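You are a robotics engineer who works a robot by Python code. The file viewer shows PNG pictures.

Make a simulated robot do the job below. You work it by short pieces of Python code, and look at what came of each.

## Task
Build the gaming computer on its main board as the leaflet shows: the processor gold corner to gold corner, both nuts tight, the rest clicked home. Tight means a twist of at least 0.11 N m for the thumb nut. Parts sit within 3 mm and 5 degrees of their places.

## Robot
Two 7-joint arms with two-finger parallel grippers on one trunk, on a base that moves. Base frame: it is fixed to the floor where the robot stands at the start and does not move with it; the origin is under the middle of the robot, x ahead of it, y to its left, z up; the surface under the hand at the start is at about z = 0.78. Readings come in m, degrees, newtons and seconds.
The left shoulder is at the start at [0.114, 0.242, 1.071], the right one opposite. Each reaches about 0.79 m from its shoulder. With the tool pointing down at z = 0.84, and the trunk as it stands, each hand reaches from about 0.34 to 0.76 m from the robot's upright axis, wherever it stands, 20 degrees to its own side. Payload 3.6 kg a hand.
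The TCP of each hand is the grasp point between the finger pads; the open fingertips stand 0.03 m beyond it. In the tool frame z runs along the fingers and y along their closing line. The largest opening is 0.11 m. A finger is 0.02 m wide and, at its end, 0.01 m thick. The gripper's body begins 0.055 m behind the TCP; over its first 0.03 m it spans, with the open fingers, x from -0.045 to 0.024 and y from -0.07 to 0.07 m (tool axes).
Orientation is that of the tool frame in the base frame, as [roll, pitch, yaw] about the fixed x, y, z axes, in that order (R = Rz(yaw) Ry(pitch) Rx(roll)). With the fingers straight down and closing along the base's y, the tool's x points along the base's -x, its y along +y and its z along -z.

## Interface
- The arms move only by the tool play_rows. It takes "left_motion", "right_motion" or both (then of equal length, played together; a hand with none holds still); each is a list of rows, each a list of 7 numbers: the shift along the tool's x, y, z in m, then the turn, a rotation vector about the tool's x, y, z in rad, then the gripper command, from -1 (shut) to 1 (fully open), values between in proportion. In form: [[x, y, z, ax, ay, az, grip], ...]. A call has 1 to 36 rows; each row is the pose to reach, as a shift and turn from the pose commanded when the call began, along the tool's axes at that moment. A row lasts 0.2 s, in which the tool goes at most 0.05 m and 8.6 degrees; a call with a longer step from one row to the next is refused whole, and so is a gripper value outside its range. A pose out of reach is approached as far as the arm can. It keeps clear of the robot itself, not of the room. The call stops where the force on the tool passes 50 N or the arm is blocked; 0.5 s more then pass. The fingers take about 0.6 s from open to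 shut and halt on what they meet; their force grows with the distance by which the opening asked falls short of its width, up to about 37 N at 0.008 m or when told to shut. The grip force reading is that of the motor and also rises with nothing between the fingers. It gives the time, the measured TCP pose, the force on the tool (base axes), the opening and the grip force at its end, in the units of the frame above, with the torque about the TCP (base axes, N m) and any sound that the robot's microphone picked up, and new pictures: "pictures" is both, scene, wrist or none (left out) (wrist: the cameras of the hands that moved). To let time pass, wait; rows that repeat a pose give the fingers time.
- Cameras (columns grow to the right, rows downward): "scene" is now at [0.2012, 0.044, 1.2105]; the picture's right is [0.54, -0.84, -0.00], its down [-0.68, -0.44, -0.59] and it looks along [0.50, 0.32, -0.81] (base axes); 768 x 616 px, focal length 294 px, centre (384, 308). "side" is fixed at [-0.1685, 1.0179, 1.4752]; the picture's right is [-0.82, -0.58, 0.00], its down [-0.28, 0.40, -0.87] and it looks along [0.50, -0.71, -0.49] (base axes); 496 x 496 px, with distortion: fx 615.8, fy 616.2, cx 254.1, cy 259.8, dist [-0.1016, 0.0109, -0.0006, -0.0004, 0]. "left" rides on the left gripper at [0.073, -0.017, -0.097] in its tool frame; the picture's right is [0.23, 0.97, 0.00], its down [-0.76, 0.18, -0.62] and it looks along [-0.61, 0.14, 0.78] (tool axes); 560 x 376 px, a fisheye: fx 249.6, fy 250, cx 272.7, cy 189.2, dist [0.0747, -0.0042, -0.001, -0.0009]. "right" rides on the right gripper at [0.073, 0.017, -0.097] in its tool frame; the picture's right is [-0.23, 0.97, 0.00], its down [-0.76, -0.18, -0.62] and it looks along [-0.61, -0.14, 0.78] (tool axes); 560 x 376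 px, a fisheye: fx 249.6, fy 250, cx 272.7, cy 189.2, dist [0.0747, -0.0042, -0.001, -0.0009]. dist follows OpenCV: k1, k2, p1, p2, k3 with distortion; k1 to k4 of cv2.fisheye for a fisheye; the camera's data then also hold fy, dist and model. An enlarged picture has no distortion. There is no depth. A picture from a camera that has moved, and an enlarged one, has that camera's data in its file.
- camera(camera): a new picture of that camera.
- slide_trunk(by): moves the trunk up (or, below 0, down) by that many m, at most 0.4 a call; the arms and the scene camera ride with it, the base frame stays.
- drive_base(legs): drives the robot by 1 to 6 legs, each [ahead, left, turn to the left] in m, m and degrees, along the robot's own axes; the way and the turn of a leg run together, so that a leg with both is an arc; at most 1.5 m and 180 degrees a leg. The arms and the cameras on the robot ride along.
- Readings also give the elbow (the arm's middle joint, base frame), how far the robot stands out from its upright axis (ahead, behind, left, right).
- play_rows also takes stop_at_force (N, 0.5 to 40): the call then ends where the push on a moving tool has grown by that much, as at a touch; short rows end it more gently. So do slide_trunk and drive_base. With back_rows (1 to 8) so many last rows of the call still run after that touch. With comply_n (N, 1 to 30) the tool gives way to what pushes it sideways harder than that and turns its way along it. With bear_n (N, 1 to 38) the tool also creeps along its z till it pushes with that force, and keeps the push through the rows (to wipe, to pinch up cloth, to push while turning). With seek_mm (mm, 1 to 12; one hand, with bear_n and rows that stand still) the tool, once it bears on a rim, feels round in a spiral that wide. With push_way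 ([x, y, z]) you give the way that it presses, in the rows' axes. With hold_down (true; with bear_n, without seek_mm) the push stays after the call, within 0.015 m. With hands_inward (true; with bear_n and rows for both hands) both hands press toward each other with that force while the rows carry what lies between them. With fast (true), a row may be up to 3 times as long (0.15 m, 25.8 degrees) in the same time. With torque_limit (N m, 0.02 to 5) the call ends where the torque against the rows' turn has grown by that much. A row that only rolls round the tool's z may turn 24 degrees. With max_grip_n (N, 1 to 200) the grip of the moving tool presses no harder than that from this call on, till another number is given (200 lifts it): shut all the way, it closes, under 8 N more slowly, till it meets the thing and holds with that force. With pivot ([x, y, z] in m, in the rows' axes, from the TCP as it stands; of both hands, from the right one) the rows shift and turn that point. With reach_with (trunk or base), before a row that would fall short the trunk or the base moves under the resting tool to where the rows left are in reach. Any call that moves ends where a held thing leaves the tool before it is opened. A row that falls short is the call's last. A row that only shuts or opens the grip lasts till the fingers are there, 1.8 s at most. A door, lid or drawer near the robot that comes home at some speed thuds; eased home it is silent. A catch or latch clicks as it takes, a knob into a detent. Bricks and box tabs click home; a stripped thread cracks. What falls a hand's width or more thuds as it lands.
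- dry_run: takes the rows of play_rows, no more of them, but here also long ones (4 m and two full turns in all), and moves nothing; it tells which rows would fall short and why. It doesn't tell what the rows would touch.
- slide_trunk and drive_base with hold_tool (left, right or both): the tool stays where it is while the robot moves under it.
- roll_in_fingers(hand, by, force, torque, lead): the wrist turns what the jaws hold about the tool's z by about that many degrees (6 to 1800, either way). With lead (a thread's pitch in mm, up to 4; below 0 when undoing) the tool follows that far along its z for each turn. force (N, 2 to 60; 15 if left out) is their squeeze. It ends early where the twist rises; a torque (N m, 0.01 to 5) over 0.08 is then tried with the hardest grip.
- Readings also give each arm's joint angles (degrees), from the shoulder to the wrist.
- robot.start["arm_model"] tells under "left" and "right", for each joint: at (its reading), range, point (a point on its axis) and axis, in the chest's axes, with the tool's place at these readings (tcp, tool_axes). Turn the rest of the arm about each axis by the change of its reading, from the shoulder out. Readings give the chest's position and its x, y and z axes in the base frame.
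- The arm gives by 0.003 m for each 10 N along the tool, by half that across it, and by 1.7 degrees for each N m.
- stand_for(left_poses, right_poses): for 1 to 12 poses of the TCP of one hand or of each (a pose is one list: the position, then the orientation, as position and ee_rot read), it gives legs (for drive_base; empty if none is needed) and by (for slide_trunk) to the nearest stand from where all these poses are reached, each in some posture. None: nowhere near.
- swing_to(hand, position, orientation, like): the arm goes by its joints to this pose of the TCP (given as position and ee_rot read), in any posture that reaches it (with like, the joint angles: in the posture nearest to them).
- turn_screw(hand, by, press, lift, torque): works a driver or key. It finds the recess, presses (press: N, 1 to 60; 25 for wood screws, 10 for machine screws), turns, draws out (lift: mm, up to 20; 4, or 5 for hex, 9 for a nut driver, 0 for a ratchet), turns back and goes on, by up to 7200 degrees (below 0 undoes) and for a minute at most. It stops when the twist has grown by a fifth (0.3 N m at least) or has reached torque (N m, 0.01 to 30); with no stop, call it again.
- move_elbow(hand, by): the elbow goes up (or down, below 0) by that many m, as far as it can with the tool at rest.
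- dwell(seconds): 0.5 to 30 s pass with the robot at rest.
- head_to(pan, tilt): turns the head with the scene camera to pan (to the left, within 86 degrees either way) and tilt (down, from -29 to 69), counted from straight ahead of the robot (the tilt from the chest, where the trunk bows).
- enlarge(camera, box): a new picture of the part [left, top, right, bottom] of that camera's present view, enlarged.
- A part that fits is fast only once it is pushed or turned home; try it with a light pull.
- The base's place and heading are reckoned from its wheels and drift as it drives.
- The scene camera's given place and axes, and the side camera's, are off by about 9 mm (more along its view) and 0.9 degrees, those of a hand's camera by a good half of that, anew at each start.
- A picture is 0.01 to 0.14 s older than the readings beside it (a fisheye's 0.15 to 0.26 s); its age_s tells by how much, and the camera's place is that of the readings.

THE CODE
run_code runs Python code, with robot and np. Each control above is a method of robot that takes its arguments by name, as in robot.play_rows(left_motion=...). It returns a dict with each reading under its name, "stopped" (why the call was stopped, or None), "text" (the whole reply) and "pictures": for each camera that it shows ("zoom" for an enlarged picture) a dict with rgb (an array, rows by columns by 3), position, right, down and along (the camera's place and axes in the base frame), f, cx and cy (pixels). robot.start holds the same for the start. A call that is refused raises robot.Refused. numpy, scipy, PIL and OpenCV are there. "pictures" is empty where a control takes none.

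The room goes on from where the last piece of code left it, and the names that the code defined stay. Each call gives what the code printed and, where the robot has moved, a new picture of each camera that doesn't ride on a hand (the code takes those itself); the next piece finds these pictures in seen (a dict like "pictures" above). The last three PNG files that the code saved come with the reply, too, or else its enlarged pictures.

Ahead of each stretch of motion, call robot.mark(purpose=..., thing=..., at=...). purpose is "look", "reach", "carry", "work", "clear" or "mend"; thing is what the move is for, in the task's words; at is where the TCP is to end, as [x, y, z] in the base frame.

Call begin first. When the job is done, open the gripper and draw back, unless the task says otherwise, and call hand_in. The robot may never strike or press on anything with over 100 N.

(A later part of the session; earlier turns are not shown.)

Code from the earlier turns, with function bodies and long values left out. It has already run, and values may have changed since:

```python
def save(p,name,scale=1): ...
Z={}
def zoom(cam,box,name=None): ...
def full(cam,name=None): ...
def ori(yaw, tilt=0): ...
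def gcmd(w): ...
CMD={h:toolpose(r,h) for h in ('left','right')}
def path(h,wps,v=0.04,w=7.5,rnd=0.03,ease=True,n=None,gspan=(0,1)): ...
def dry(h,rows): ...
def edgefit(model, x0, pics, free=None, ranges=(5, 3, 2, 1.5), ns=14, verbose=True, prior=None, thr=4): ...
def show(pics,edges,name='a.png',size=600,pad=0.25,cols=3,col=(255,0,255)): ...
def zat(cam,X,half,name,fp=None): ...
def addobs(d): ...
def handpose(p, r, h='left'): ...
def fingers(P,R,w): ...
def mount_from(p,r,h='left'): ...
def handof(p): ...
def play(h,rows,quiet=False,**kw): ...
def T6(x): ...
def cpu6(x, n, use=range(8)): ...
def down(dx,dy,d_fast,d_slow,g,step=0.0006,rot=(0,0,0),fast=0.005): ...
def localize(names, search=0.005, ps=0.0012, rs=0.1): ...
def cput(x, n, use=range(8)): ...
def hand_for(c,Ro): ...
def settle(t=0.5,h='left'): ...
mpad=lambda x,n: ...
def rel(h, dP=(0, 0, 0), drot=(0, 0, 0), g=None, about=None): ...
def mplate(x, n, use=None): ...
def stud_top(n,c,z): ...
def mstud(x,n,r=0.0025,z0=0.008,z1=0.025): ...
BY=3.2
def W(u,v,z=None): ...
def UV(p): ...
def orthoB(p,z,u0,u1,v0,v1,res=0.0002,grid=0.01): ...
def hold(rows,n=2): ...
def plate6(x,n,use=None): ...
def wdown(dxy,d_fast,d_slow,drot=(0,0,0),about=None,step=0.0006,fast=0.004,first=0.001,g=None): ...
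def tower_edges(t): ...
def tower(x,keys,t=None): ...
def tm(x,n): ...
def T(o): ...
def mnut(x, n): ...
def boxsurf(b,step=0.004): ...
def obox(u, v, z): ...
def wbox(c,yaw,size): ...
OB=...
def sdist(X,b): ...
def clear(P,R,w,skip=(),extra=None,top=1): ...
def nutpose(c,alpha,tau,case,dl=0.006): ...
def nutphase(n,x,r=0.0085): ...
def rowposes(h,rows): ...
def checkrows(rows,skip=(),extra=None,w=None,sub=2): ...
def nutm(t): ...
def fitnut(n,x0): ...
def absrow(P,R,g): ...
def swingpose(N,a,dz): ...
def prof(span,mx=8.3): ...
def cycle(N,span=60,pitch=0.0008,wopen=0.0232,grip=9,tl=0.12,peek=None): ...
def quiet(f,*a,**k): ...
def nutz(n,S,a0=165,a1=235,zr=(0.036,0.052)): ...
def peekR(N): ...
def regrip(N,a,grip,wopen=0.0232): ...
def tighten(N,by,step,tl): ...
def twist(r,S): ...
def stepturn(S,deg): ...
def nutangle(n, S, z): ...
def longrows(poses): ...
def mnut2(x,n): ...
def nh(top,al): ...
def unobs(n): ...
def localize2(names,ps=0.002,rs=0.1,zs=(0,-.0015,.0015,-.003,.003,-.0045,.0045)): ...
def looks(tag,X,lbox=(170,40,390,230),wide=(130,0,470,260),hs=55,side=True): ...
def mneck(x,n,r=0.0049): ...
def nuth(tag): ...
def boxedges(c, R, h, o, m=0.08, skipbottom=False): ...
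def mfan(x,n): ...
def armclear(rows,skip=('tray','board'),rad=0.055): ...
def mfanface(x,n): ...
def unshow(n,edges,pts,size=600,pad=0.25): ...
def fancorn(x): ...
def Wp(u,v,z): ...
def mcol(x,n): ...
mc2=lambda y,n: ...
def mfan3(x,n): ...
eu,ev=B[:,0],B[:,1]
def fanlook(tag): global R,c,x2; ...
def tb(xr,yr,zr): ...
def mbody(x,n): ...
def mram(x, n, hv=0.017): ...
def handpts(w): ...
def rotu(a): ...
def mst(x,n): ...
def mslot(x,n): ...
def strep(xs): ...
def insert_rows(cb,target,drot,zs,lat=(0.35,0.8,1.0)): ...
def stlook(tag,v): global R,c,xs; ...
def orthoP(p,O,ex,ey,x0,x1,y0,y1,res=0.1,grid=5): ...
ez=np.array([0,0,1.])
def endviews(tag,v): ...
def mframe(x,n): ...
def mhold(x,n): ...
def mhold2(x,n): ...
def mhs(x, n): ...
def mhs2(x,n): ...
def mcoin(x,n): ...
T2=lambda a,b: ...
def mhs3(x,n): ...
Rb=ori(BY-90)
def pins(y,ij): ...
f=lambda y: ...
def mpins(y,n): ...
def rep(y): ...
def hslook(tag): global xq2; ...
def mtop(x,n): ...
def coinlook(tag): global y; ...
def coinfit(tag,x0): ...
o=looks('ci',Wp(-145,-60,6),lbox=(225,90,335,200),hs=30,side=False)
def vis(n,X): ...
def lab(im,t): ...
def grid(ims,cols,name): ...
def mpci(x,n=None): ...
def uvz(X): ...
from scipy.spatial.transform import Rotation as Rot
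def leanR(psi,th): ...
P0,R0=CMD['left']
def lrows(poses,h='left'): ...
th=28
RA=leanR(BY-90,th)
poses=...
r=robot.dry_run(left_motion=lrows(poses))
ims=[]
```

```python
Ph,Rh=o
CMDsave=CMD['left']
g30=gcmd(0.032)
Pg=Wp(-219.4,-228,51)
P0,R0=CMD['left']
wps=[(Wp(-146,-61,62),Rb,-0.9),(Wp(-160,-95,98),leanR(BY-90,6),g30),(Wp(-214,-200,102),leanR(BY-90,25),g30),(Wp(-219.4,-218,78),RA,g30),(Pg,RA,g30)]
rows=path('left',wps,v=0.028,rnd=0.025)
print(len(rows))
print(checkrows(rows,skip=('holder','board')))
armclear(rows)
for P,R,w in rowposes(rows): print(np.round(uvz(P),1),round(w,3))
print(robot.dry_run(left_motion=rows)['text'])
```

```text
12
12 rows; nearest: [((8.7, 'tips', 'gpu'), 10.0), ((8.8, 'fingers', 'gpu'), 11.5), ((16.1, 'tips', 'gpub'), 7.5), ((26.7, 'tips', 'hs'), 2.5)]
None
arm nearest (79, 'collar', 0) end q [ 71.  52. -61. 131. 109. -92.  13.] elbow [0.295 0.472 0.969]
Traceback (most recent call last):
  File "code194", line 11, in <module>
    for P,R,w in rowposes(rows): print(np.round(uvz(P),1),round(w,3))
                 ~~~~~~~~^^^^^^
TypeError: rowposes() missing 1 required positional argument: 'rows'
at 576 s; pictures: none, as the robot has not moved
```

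```python
robot.mark(purpose='reach',thing='graphics card',at=list(map(float,Pg)))
rows=path('left',wps,v=0.022,rnd=0.025)
print(len(rows)); checkrows(rows,skip=('holder','board'))
r=play('left',hold(rows,2),max_grip_n=200)
fp=full('left','gb0'); save(fp,'a.png',2)
zoom('left',(130,0,470,260),'gb2'); zoom('left',(215,40,385,210),'gb1')
zat('scene',Wp(-120,-80,0),62,'gb3'); zat('scene',Wp(-218,-240,20),62,'gb4')
zat('side',Wp(-218,-230,20),45,'gb5')
grid([Z[n]['rgb'] for n in ['gb1','gb2','gb5']],3,'b.png')
grid([Z[n]['rgb'] for n in ['gb3','gb4']],2,'c.png')
```

```text
14
14 rows; nearest: [((8.8, 'fingers', 'gpu'), 13.5), ((8.8, 'tips', 'gpu'), 13.0), ((15.3, 'tips', 'gpub'), 8.5), ((26.4, 'tips', 'hs'), 2.5)]
t 579.6 stop: None | pos [0.4112, 0.1212, 0.8636] rot [179.9, 28.0, 93.1] F [0.4, 0.1, -1.2] T [0.01, 0.01, -0.05] w 0.0317 gf 0.2 q [69.9, 51.6, -60.4, 132.1, 108.4, -92.1, 13.7]
    left joints allow a turn about the tool's z of: [220.0, -160.0] / left_mean force: [-0.04, -0.18, 0.08]
    cmd [0.4121 0.1231 0.8631] meas-cmd mm [-0.9 -1.9  0.5] deg [ 0.   -0.09 -0.05]
at 580 s; pictures: scene, side, a.png, b.png, c.png
```

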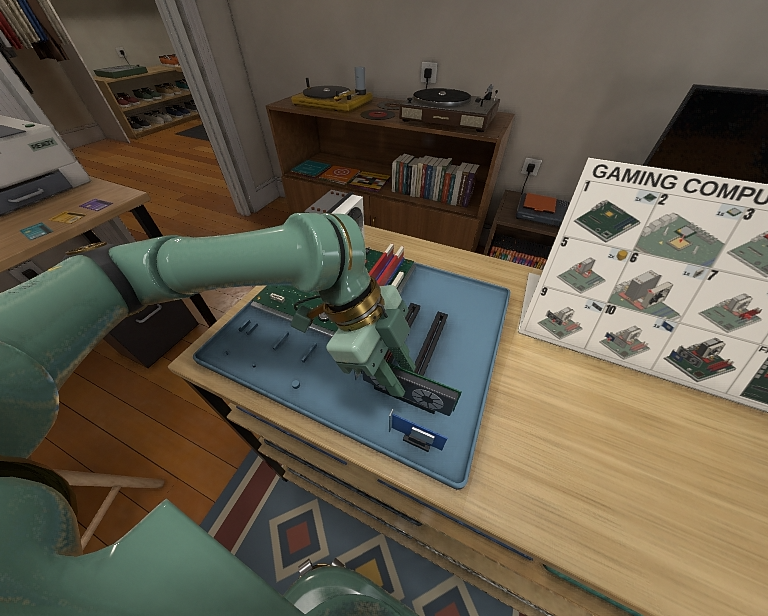

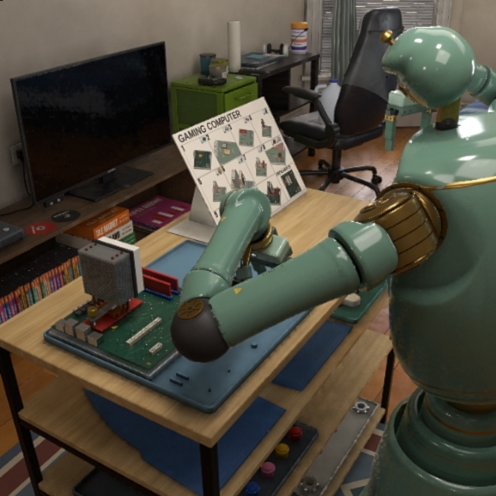

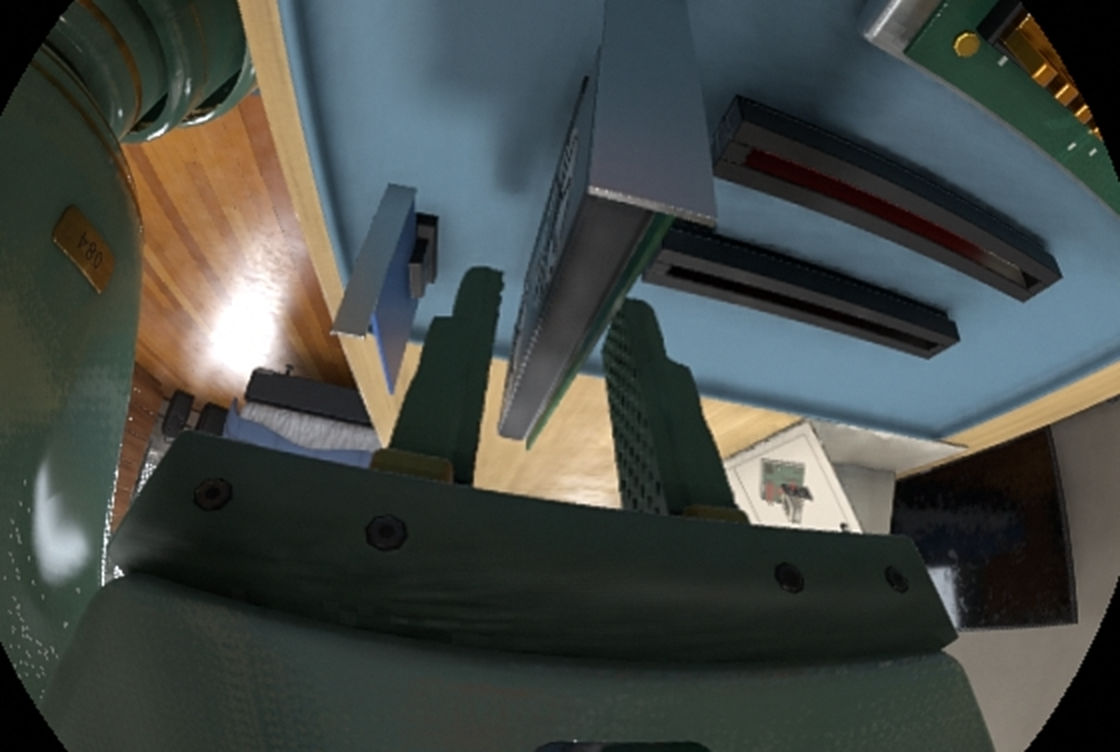

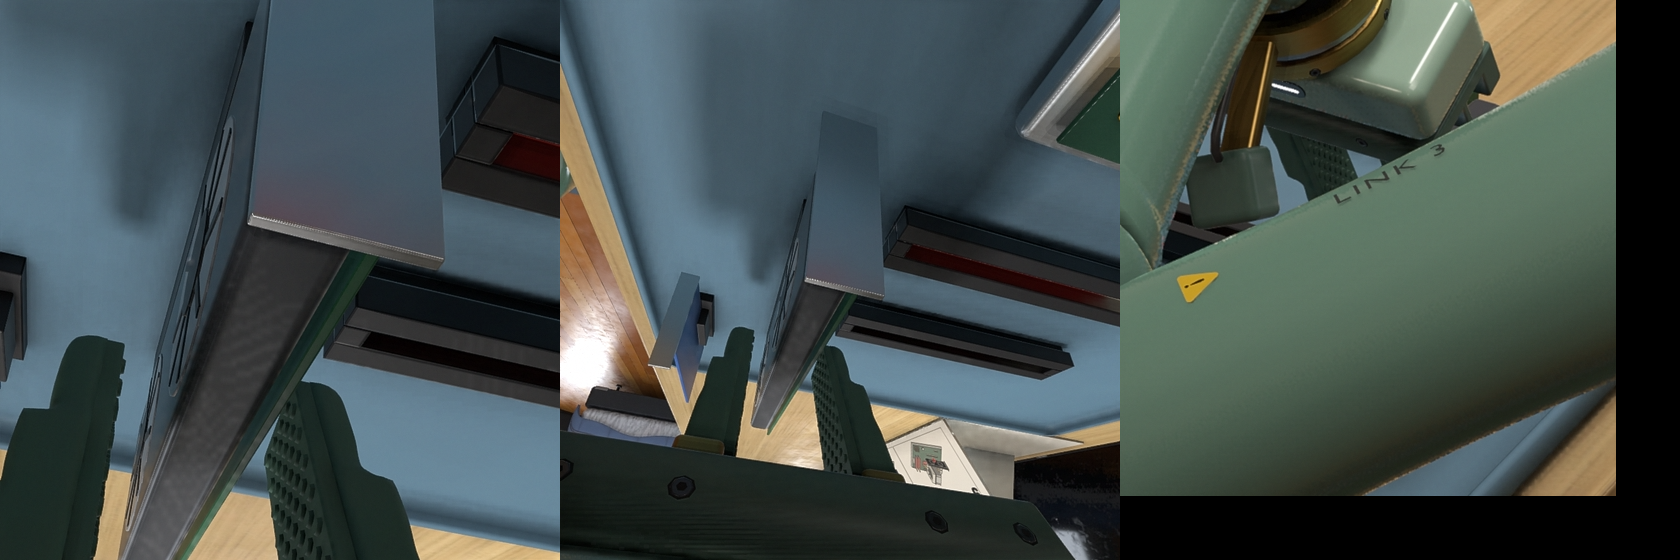

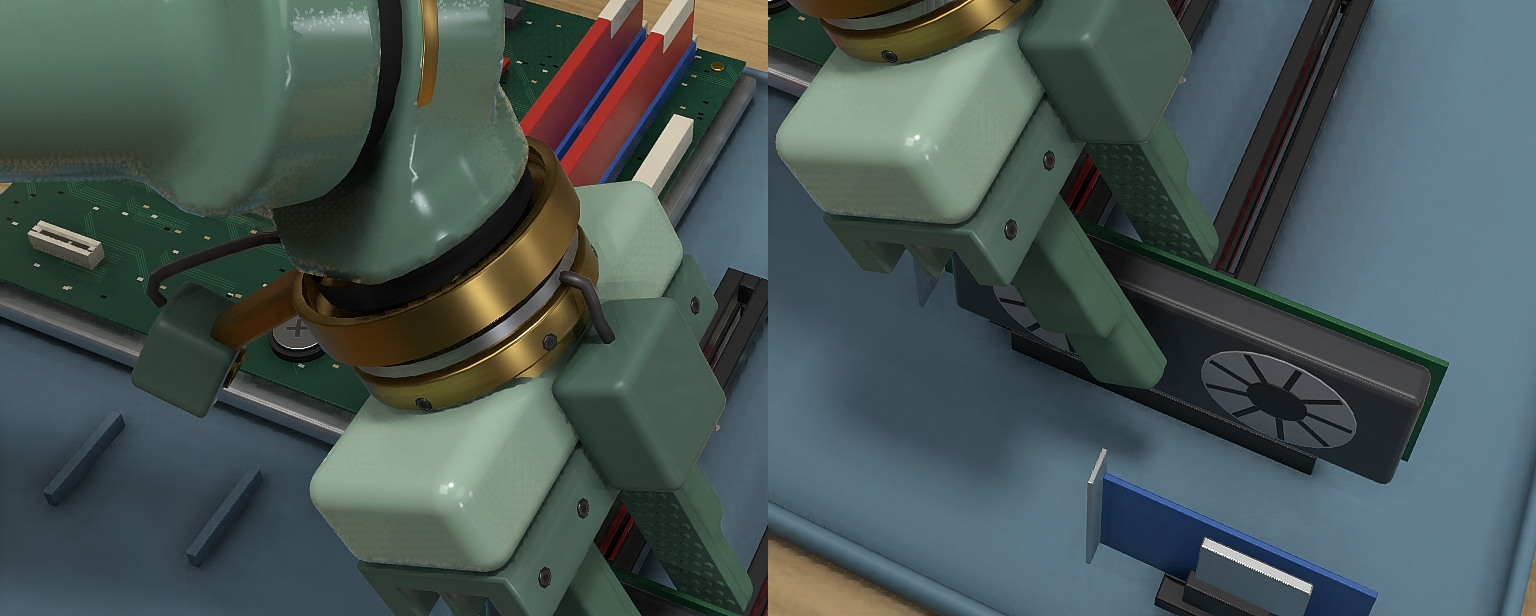

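```python
zoom('left',(225,150,325,250),'gb6'); zoom('left',(430,0,550,120),'gb7'); zoom('left',(270,0,380,110),'gb8')
zat('scene',Wp(-120,20,0),45,'gb9')
localize(['gb3','gb4','gb9'])
B=np.c_[eu,ev,ez]
SG=dict(t=1.6,b0=-84.5,H=60.3,ba0=1.6,ba1=-16.2,bb0=70.0,bb1=71.0,bc0=-0.5,bc1=69.5,fa=-13.4,fb0=-44.8,fb1=22.3,fc=28.3,fR=23.0)
SK=list(SG)
def cardT(x):
    R=B@Rot.from_rotvec(np.radians(x[3:6])).as_matrix(); O=Wp(*x[:3])
    return lambda a,b,c: O+R@np.array([a,b,c])/1000
def gedges(x,S,sel):
    Q=cardT(x); E=[]; h=S['t']/2
    def seg(p,q,n=1):
        p=np.array(p,float);q=np.array(q,float)
        for k in range(n): E.append((Q(*(p+(q-p)*k/n)),Q(*(p+(q-p)*(k+1)/n))))
    for s in sel:
        k=s[0] if isinstance(s,tuple) else s
        if k=='topB': seg((h,s[1],S['H']),(h,s[2],S['H']),2)
        if k=='topF': seg((-h,s[1],S['H']),(-h,s[2],S['H']),2)
        if k=='botB': seg((h,s[1],0),(h,s[2],0))
        if k=='endB': seg((h,S['b0'],s[1]),(h,S['b0'],s[2]))
        if k=='endF': seg((-h,S['b0'],s[1]),(-h,S['b0'],s[2]))
        if k=='brT0': seg((S['ba0']-1,S['bb0'],S['bc1']),(S['ba1']+1,S['bb0'],S['bc1']))
        if k=='brT1': seg((S['ba0']-1,S['bb1'],S['bc1']),(S['ba1']+1,S['bb1'],S['bc1']))
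        if k=='brB0': seg((S['ba1']+7,S['bb0'],S['bc0']),(S['ba1']+1,S['bb0'],S['bc0']))
        if k=='brB1': seg((S['ba0']-1,S['bb1'],S['bc0']),(S['ba1']+1,S['bb1'],S['bc0']))
        if k=='brF0': seg((S['ba1'],S['bb0'],s[1]),(S['ba1'],S['bb0'],s[2]),2)
        if k=='brF1': seg((S['ba1'],S['bb1'],s[1]),(S['ba1'],S['bb1'],s[2]),2)
        if k=='brR0': seg((S['ba0'],S['bb0'],s[1]),(S['ba0'],S['bb0'],s[2]),2)
        if k=='brR1': seg((S['ba0'],S['bb1'],s[1]),(S['ba0'],S['bb1'],s[2]),2)
        if k in('fan0','fan1'):
            bc=S['fb0'] if k=='fan0' else S['fb1']
            an=np.radians(np.arange(s[1],s[2]+1,15))
            for p,q in zip(an[:-1],an[1:]):
                seg((S['fa'],bc+S['fR']*np.cos(p),S['fc']+S['fR']*np.sin(p)),(S['fa'],bc+S['fR']*np.cos(q),S['fc']+S['fR']*np.sin(q)))
    return E
SEL={'ga2':[('topB',-10,66),'brT1',('brF1',2,67),('fan1',150,390)],
     'ga3':[('topB',-82,-10),('endB',30,58),('fan0',150,390)],
     'gb4':[('topB',-82,-30),('endB',30,58),('fan0',150,390)],
     'gp4':[('brF1',2,67),('brR1',2,67),'brB1','brT1',('fan1',150,390),('fan0',200,390)],
     'rj2':[('topB',-50,66),('topF',-50,66),('botB',-82,-55),('botB',52,66),('endB',1,15)],
     'c4':[('topB',-82,66),('topF',-82,66),('botB',-82,-55),('botB',52,66),('endB',2,58),'brT1'],
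     'gb1':['brT0','brT1',('brF1',35,68),('brR1',35,68),('topB',-40,50)],
     'gb2':['brB1',('brF1',2,68),('brR1',2,68),('topB',-82,50)],
     'gb6':[('topB',-82,0)]}
xg=np.array([-212.9,-237.5,-15.8,0,0,0])
show(['ga2','ga3','gp4','rj2','c4','gb1'],lambda n:gedges(xg,SG,SEL[n]),'a.png',size=620,pad=0.1)
```

```text
gb3 21 matched 20 shift mm [0.67 0.61]
gb4 1 matched 1 shift mm [ 3.97 -1.35]
gb9 13 matched 12 shift mm [0.7  0.74]
localized ['gb3', 'gb4', 'gb9'] [-0.57 -0.58  0.33] [-0.005  0.031  0.056] rms 1.34
at 580 s; pictures: a.png
```

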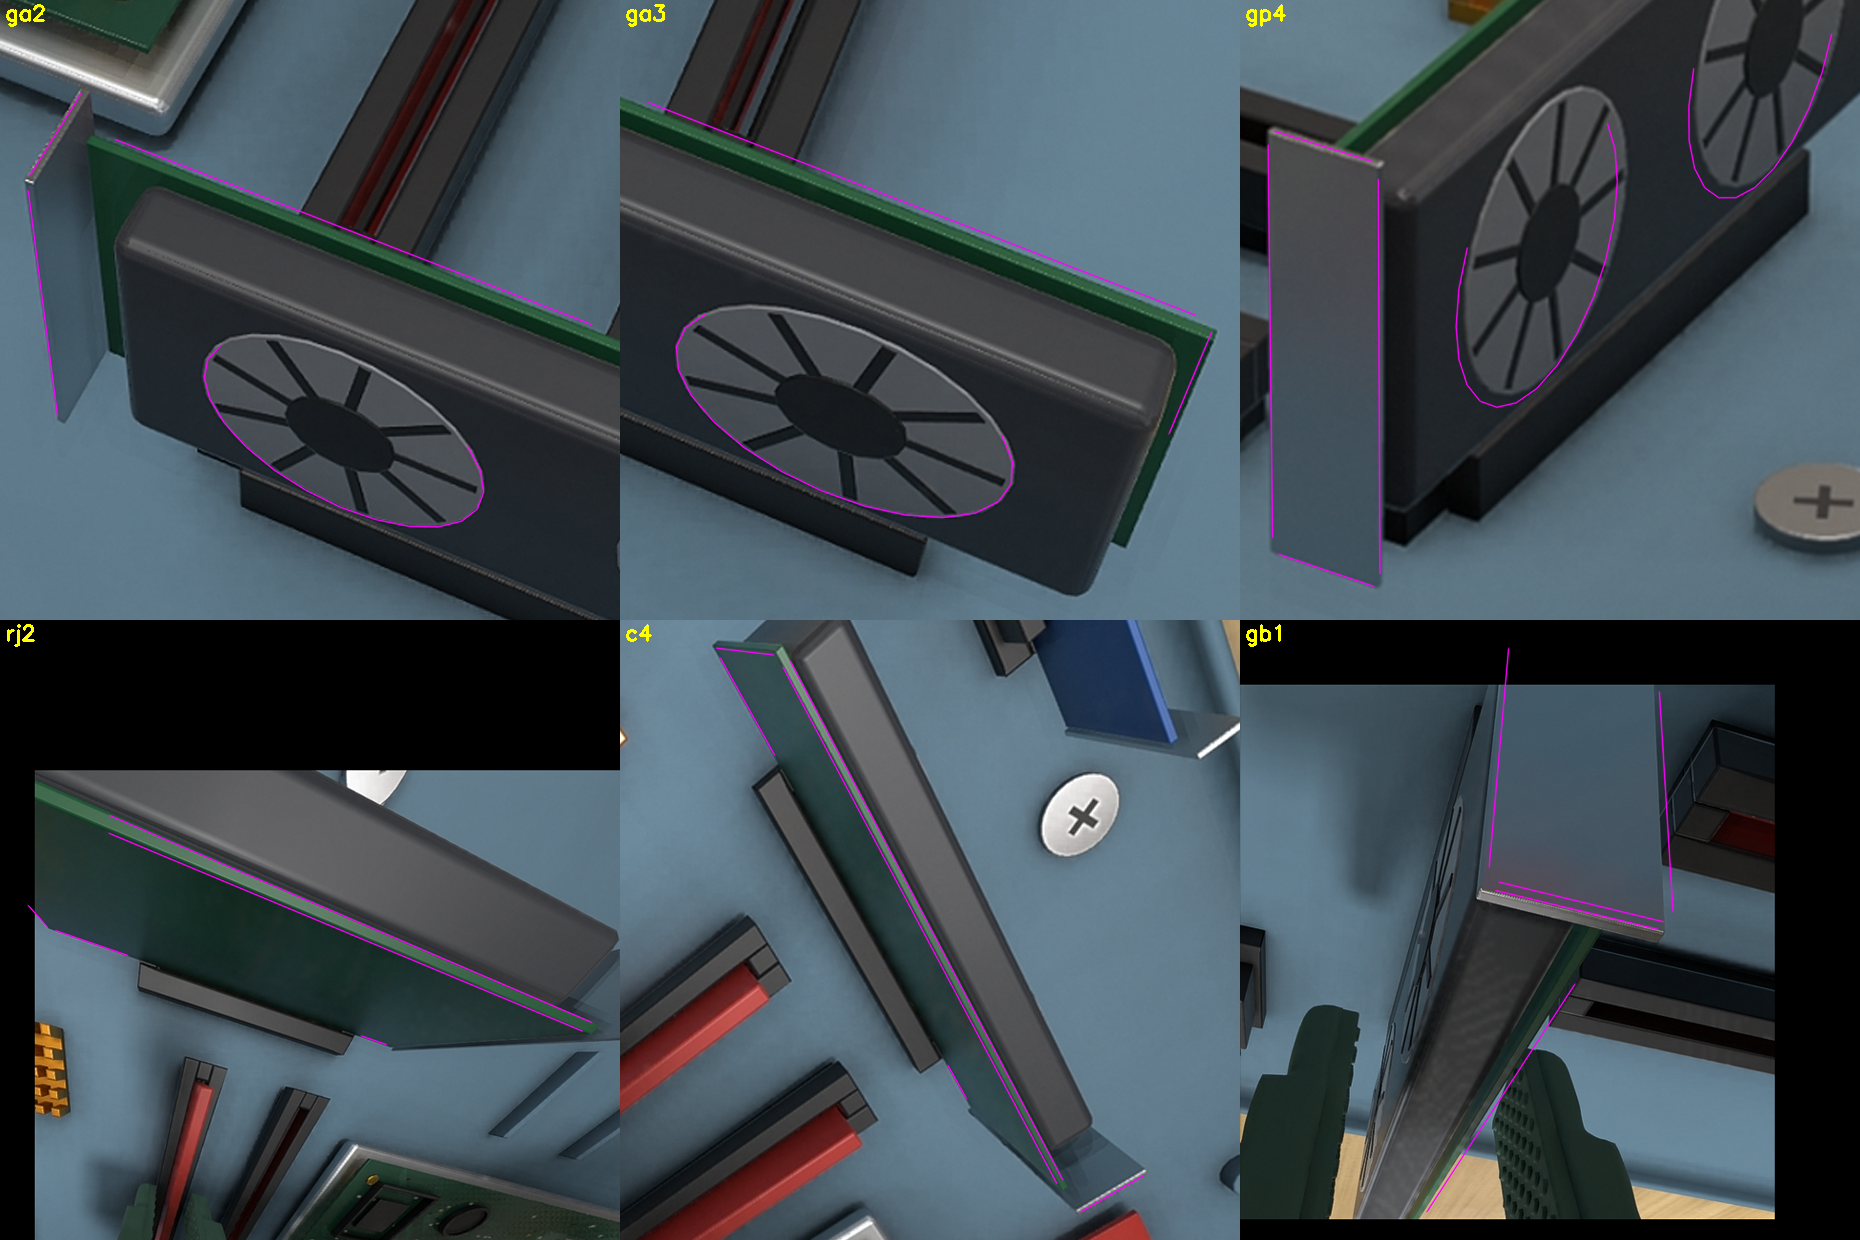

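```python
def mg(x,n): return gedges(x[:6],dict(zip(SK,x[6:])),SEL[n])
SG.update(fa=-14.6,fb0=-46,fb1=21.2,fc=30,H=59.3)
x0=np.r_[xg,[SG[k] for k in SK]]
free=[0,2,3,4,5]+[6+SK.index(k) for k in SK if k not in('t','bb0')]
x1=edgefit(mg,x0,['ga2','ga3','gb4','gp4','rj2','c4'],free=free,ranges=(8,5,3,2,1.5))
print(np.round(x1[:6],2),{k:round(float(v),2) for k,v in zip(SK,x1[6:])})
show(['ga2','ga3','gp4','rj2','c4','gb1'],lambda n:mg(x1,n),'a.png',size=620,pad=0.1)
```

```text
fit [-213.2167 -237.5     -19.0571    0.1056    0.0278   -0.0051    1.6     -85.0016   62.7965    2.3393  -16.4849   70.       70.6549    2.2421   71.3951
  -14.2262  -44.9112   21.9817   34.0671   23.1221] {'ga2': (283, 0.22), 'ga3': (257, 0.2), 'gb4': (261, 0.2), 'gp4': (468, 0.32), 'rj2': (71, 0.26), 'c4': (108, 0.25)}
[-213.22 -237.5   -19.06    0.11    0.03   -0.01] {'t': 1.6, 'b0': -85.0, 'H': 62.8, 'ba0': 2.34, 'ba1': -16.48, 'bb0': 70.0, 'bb1': 70.65, 'bc0': 2.24, 'bc1': 71.4, 'fa': -14.23, 'fb0': -44.91, 'fb1': 21.98, 'fc': 34.07, 'fR': 23.12}
at 580 s; pictures: a.png
```

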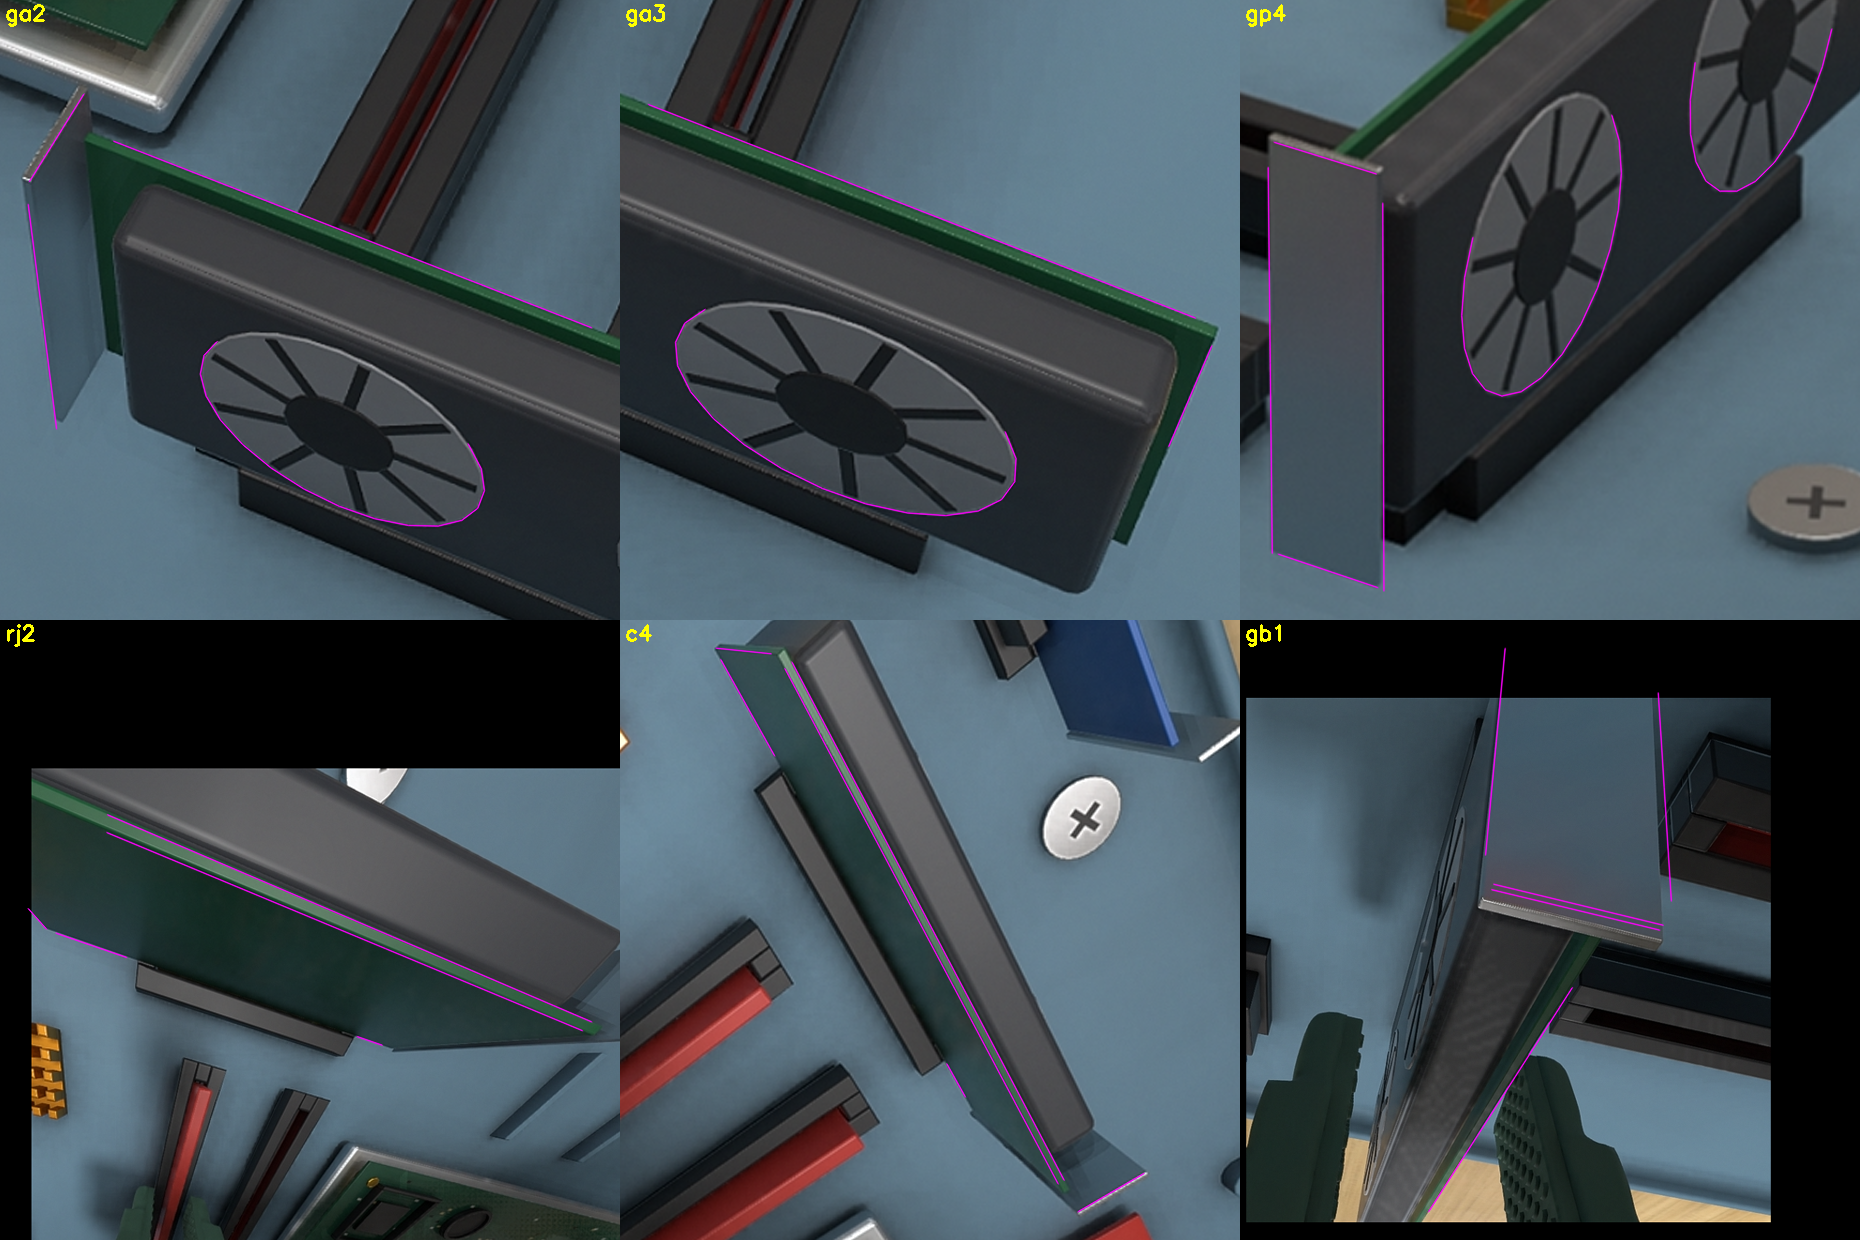

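```python
HP=('gb1','gb2','gb6','gb8')
SEL['gb8']=[('brF1',5,66),('brR1',5,66)]
SEL['gb1']=['brT0','brT1',('brF1',45,67),('brR1',45,67),('topB',-5,50),('topB',-70,-25)]
SEL['gb2']=['brB1',('brF1',2,66),('brR1',2,66)]
SEL['gb6']=[('topB',-82,-25)]
SEL['ga2']=[('topB',-10,66),'brT0',('brF1',2,66),('fan1',150,390)]
SEL['gp4']=[('brF1',2,66),('brR1',2,66),'brB1','brT0',('fan1',150,390),('fan0',200,390)]
def mg2(x,n): return gedges(x[6:12] if n in HP else x[:6],dict(zip(SK,x[12:])),SEL[n])
SG.update(t=1.6,b0=-85,H=60,ba0=2.0,ba1=-16.3,bb0=70,bb1=71.0,bc0=-0.6,bc1=69,fa=-14.2,fb0=-44.9,fb1=22,fc=31,fR=23.1)
xa=np.array([-212.8,-237.5,-16,0,-0.4,0])
xb=xa+np.array([-1.0,-1.0,1.0,0,0,0])
x0=np.r_[xa,xb,[SG[k] for k in SK]]
xb1=edgefit(mg2,x0,list(HP),free=[6,7,8],ranges=(25,15,8,5,3))
free=[0,1,3,4,5,6,7,8,9,10,11]+[12+SK.index(k) for k in SK if k not in('t','bb0','H','b0')]
x1=edgefit(mg2,xb1,['ga2','ga3','gb4','gp4','rj2','c4']+list(HP),free=free,ranges=(5,3,2,1.5))
print(np.round(x1[:12],2),{k:round(float(v),2) for k,v in zip(SK,x1[12:])})
show(['ga2','gp4','rj2','gb1','gb2','gb6'],lambda n:mg2(x1,n),'a.png',size=620,pad=0.1)
```

```text
fit [-212.8    -237.5     -16.        0.       -0.4       0.     -212.9678 -238.7463  -16.1272    0.       -0.4       0.        1.6     -85.       60.
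    2.      -16.3      70.       71.       -0.6      69.      -14.2     -44.9      22.       31.       23.1   ] {'gb1': (106, 0.17), 'gb2': (66, 0.25), 'gb6': (28, 0.2), 'gb8': (56, 0.11)}
fit [-212.9261 -237.5846  -16.       -0.0282   -0.3661   -0.0723 -212.2697 -239.2973  -17.8743    0.0244   -0.4144    0.1766    1.6     -85.       60.
    1.9713  -16.6158   70.       70.8635   -0.5267   69.5998  -14.3741  -44.9166   21.9685   31.0509   23.1363] {'ga2': (286, 0.19), 'ga3': (256, 0.24), 'gb4': (263, 0.19), 'gp4': (466, 0.29), 'rj2': (68, 0.78), 'c4': (107, 0.44), 'gb1': (104, 0.19), 'gb2': (64, 0.18), 'gb6': (28, 0.3), 'gb8': (56, 0.16)}
[-212.93 -237.58  -16.     -0.03   -0.37   -0.07 -212.27 -239.3   -17.87    0.02   -0.41    0.18] {'t': 1.6, 'b0': -85.0, 'H': 60.0, 'ba0': 1.97, 'ba1': -16.62, 'bb0': 70.0, 'bb1': 70.86, 'bc0': -0.53, 'bc1': 69.6, 'fa': -14.37, 'fb0': -44.92, 'fb1': 21.97, 'fc': 31.05, 'fR': 23.14}
at 580 s; pictures: a.png
```

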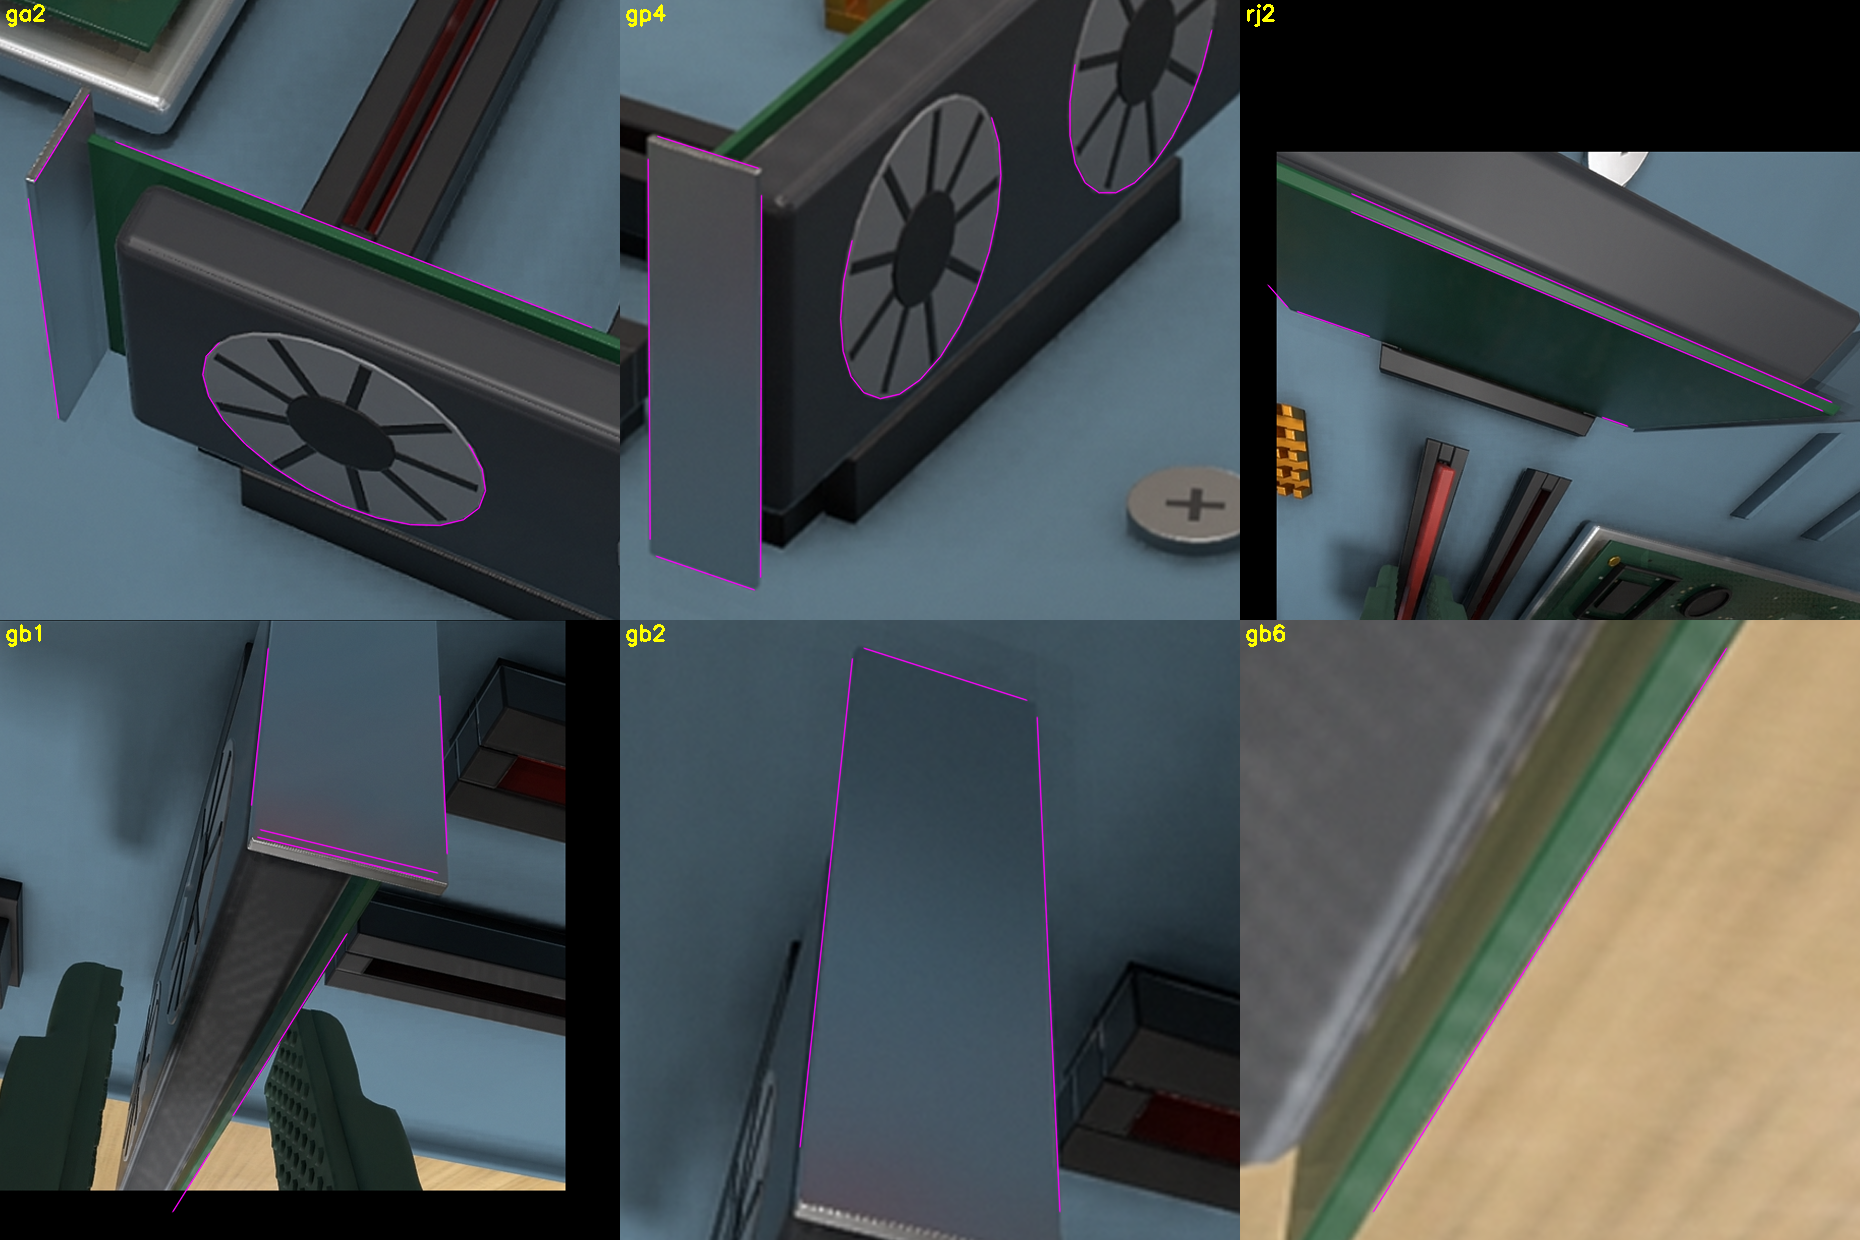

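```python
x2=x1.copy(); x2[7]+=0.0; x2[8]+=1.3; x2[12+SK.index('bb1')]=71.0
SEL['gb6']=[('topB',-82,-25),('topF',-82,-25)]
x2=edgefit(mg2,x2,list(HP),free=[6,7,8],ranges=(3,2))
x2=edgefit(mg2,x2,['ga2','ga3','gb4','gp4','rj2','c4']+list(HP),free=free,ranges=(3,2,1.5))
print(np.round(x2[:12],2),{k:round(float(v),2) for k,v in zip(SK,x2[12:])})
show(['gb1','gb2','gb6','gb8'],lambda n:mg2(x2,n),'a.png',size=800,pad=0.1,cols=2)
print(uvz(handof(Z['gb1'])[0]),uvz(CMD['left'][0]))
```

```text
fit [-212.9261 -237.5846  -16.       -0.0282   -0.3661   -0.0723 -212.2736 -239.4284  -17.5654    0.0244   -0.4144    0.1766    1.6     -85.       60.
    1.9713  -16.6158   70.       71.       -0.5267   69.5998  -14.3741  -44.9166   21.9685   31.0509   23.1363] {'gb1': (104, 0.19), 'gb2': (66, 0.3), 'gb6': (53, 0.75), 'gb8': (56, 0.15)}
fit [-212.9757 -237.6044  -16.       -0.0433   -0.3323   -0.0719 -212.1297 -239.3563  -18.2692    0.216    -0.3511    0.3131    1.6     -85.       60.
    2.0703  -16.5868   70.       70.8724   -0.525    69.6483  -14.3365  -44.9054   21.9797   31.0439   23.1363] {'ga2': (285, 0.2), 'ga3': (256, 0.23), 'gb4': (263, 0.19), 'gp4': (466, 0.28), 'rj2': (73, 0.94), 'c4': (106, 0.48), 'gb1': (103, 0.2), 'gb2': (65, 0.21), 'gb6': (52, 0.63), 'gb8': (56, 0.18)}
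[-212.98 -237.6   -16.     -0.04   -0.33   -0.07 -212.13 -239.36  -18.27    0.22   -0.35    0.31] {'t': 1.6, 'b0': -85.0, 'H': 60.0, 'ba0': 2.07, 'ba1': -16.59, 'bb0': 70.0, 'bb1': 70.87, 'bc0': -0.53, 'bc1': 69.65, 'fa': -14.34, 'fb0': -44.91, 'fb1': 21.98, 'fc': 31.04, 'fR': 23.14}
[-220.9239 -229.2242   51.3413] [-219.4 -228.    51. ]
at 580 s; pictures: a.png
```

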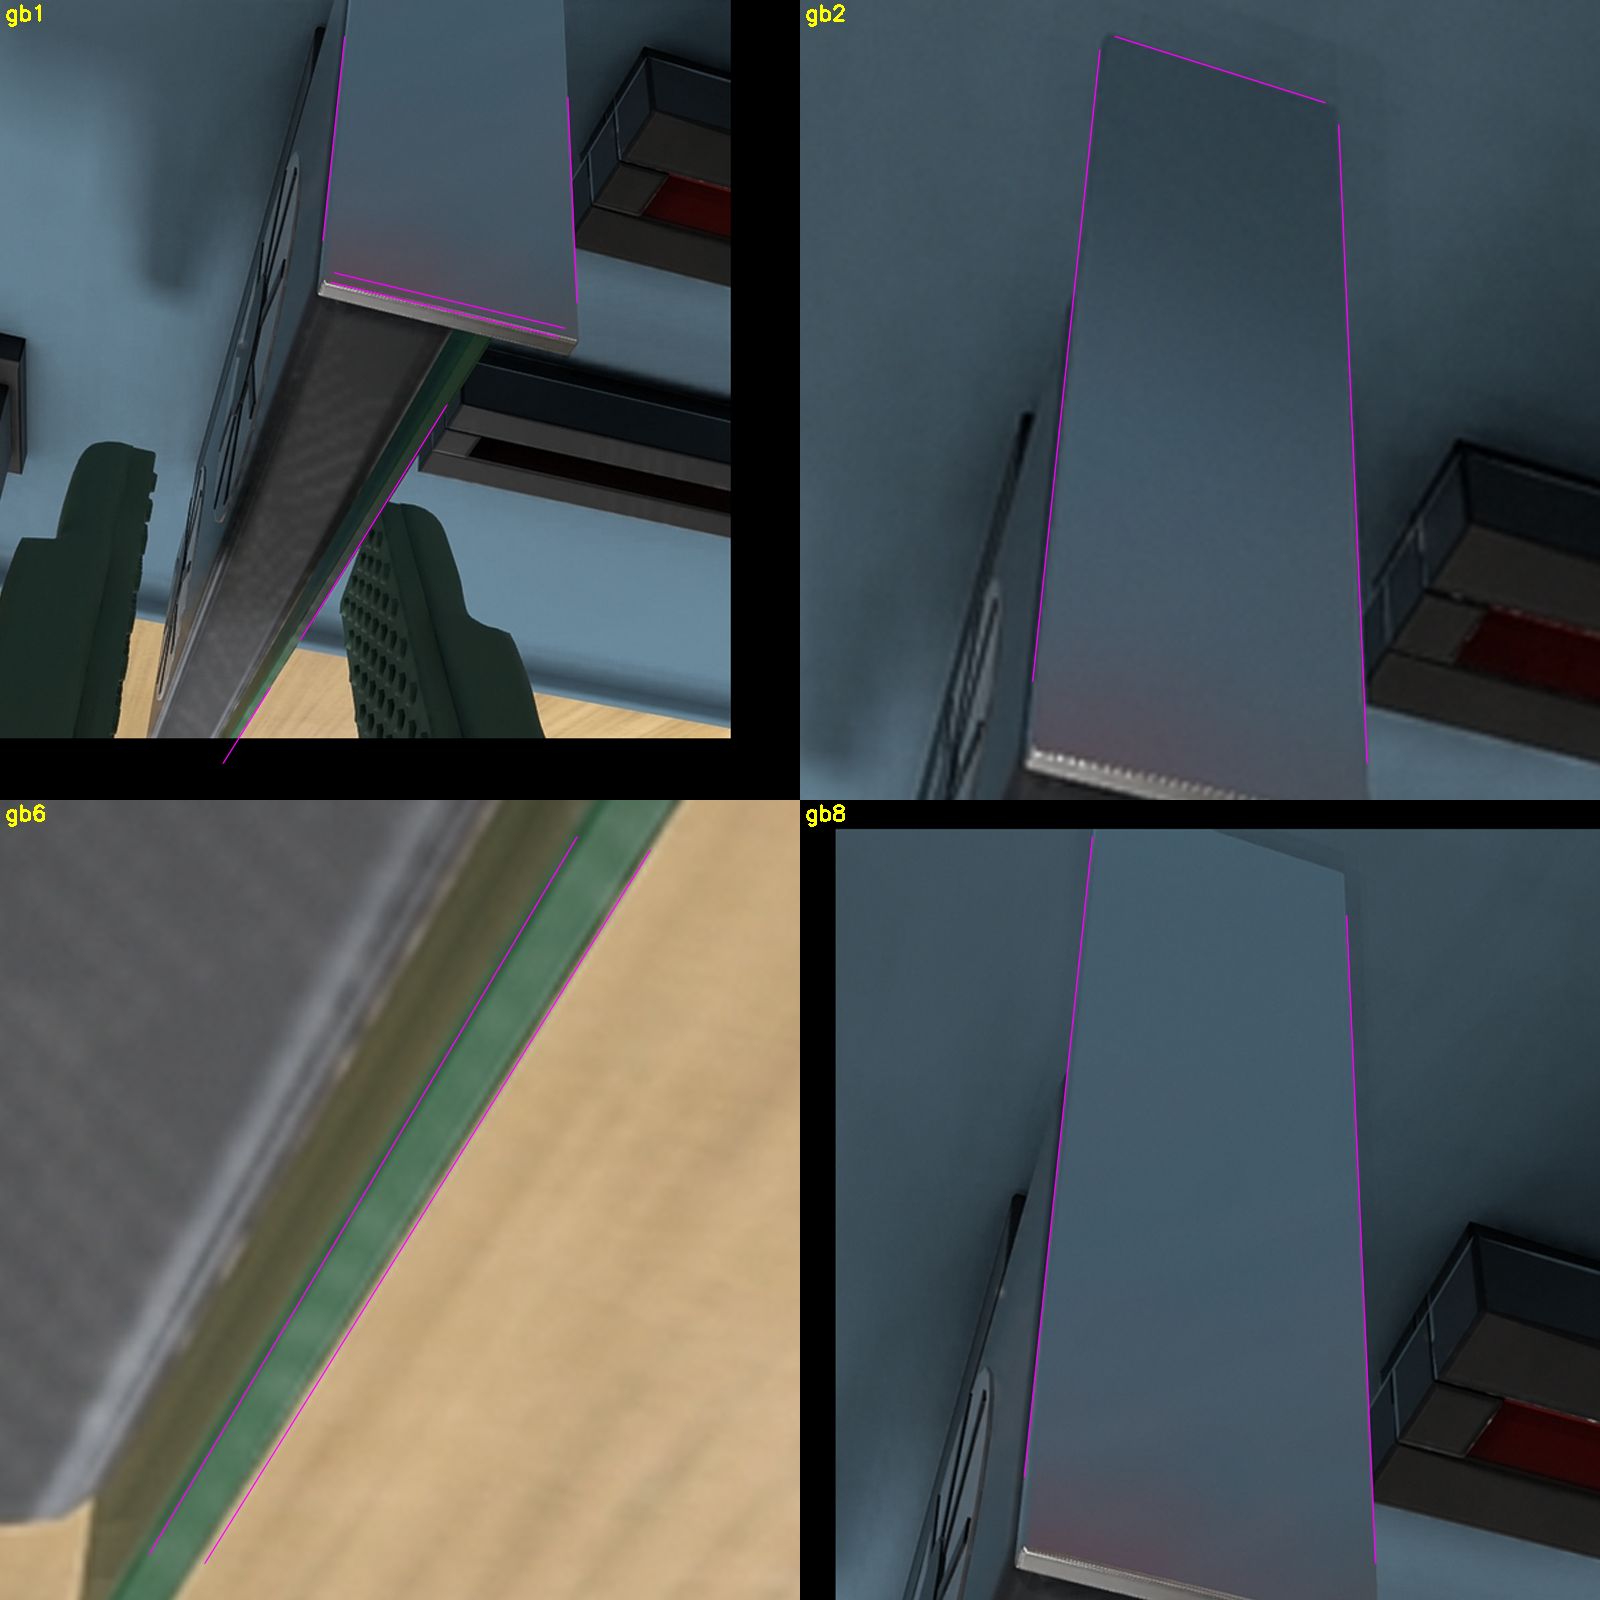

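```python
x3=x2.copy()
x3[6:12]=[-212.6,-238.7,-15.6,0,-0.35,0]
for k,v in dict(ba0=1.8,ba1=-16.3,bb1=71,bc0=-0.5,bc1=69.5).items(): x3[12+SK.index(k)]=v
SEL['gb1']=['brT1',('brF1',45,67),('brR1',45,67),('topB',-5,50),('topB',-70,-25)]
SEL['gb6']=[('topB',-82,-25)]
x3=edgefit(mg2,x3,list(HP),free=[6,7,8],ranges=(10,5,3,2))
SEL['gb1']=['brT0','brT1',('brF1',45,67),('brR1',45,67),('topB',-5,50),('topB',-70,-25)]
x3=edgefit(mg2,x3,['ga2','ga3','gb4','gp4','rj2','c4']+list(HP),free=free,ranges=(3,2,1.5))
print(np.round(x3[:12],2),{k:round(float(v),2) for k,v in zip(SK,x3[12:])})
show(['gb1','gb2','gb6','gb8'],lambda n:mg2(x3,n),'a.png',size=700,pad=0.1,cols=2)
```

```text
fit [-212.9757 -237.6044  -16.       -0.0433   -0.3323   -0.0719 -213.1101 -238.2571  -15.8778    0.       -0.35      0.        1.6     -85.       60.
    1.8     -16.3      70.       71.       -0.5      69.5     -14.3365  -44.9054   21.9797   31.0439   23.1363] {'gb1': (88, 0.14), 'gb2': (68, 0.3), 'gb6': (28, 0.08), 'gb8': (56, 0.23)}
fit [-212.9121 -237.585   -16.       -0.0284   -0.3805   -0.0733 -212.4872 -239.063   -17.1729    0.039    -0.4106    0.0551    1.6     -85.       60.
    1.8908  -16.6078   70.       70.8737   -0.5298   69.5974  -14.3814  -44.9165   21.9708   31.0482   23.1353] {'ga2': (286, 0.19), 'ga3': (257, 0.25), 'gb4': (263, 0.19), 'gp4': (466, 0.3), 'rj2': (71, 0.76), 'c4': (108, 0.43), 'gb1': (98, 0.14), 'gb2': (65, 0.18), 'gb6': (28, 0.09), 'gb8': (56, 0.17)}
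[-212.91 -237.58  -16.     -0.03   -0.38   -0.07 -212.49 -239.06  -17.17    0.04   -0.41    0.06] {'t': 1.6, 'b0': -85.0, 'H': 60.0, 'ba0': 1.89, 'ba1': -16.61, 'bb0': 70.0, 'bb1': 70.87, 'bc0': -0.53, 'bc1': 69.6, 'fa': -14.38, 'fb0': -44.92, 'fb1': 21.97, 'fc': 31.05, 'fR': 23.14}
at 580 s; pictures: a.png
```

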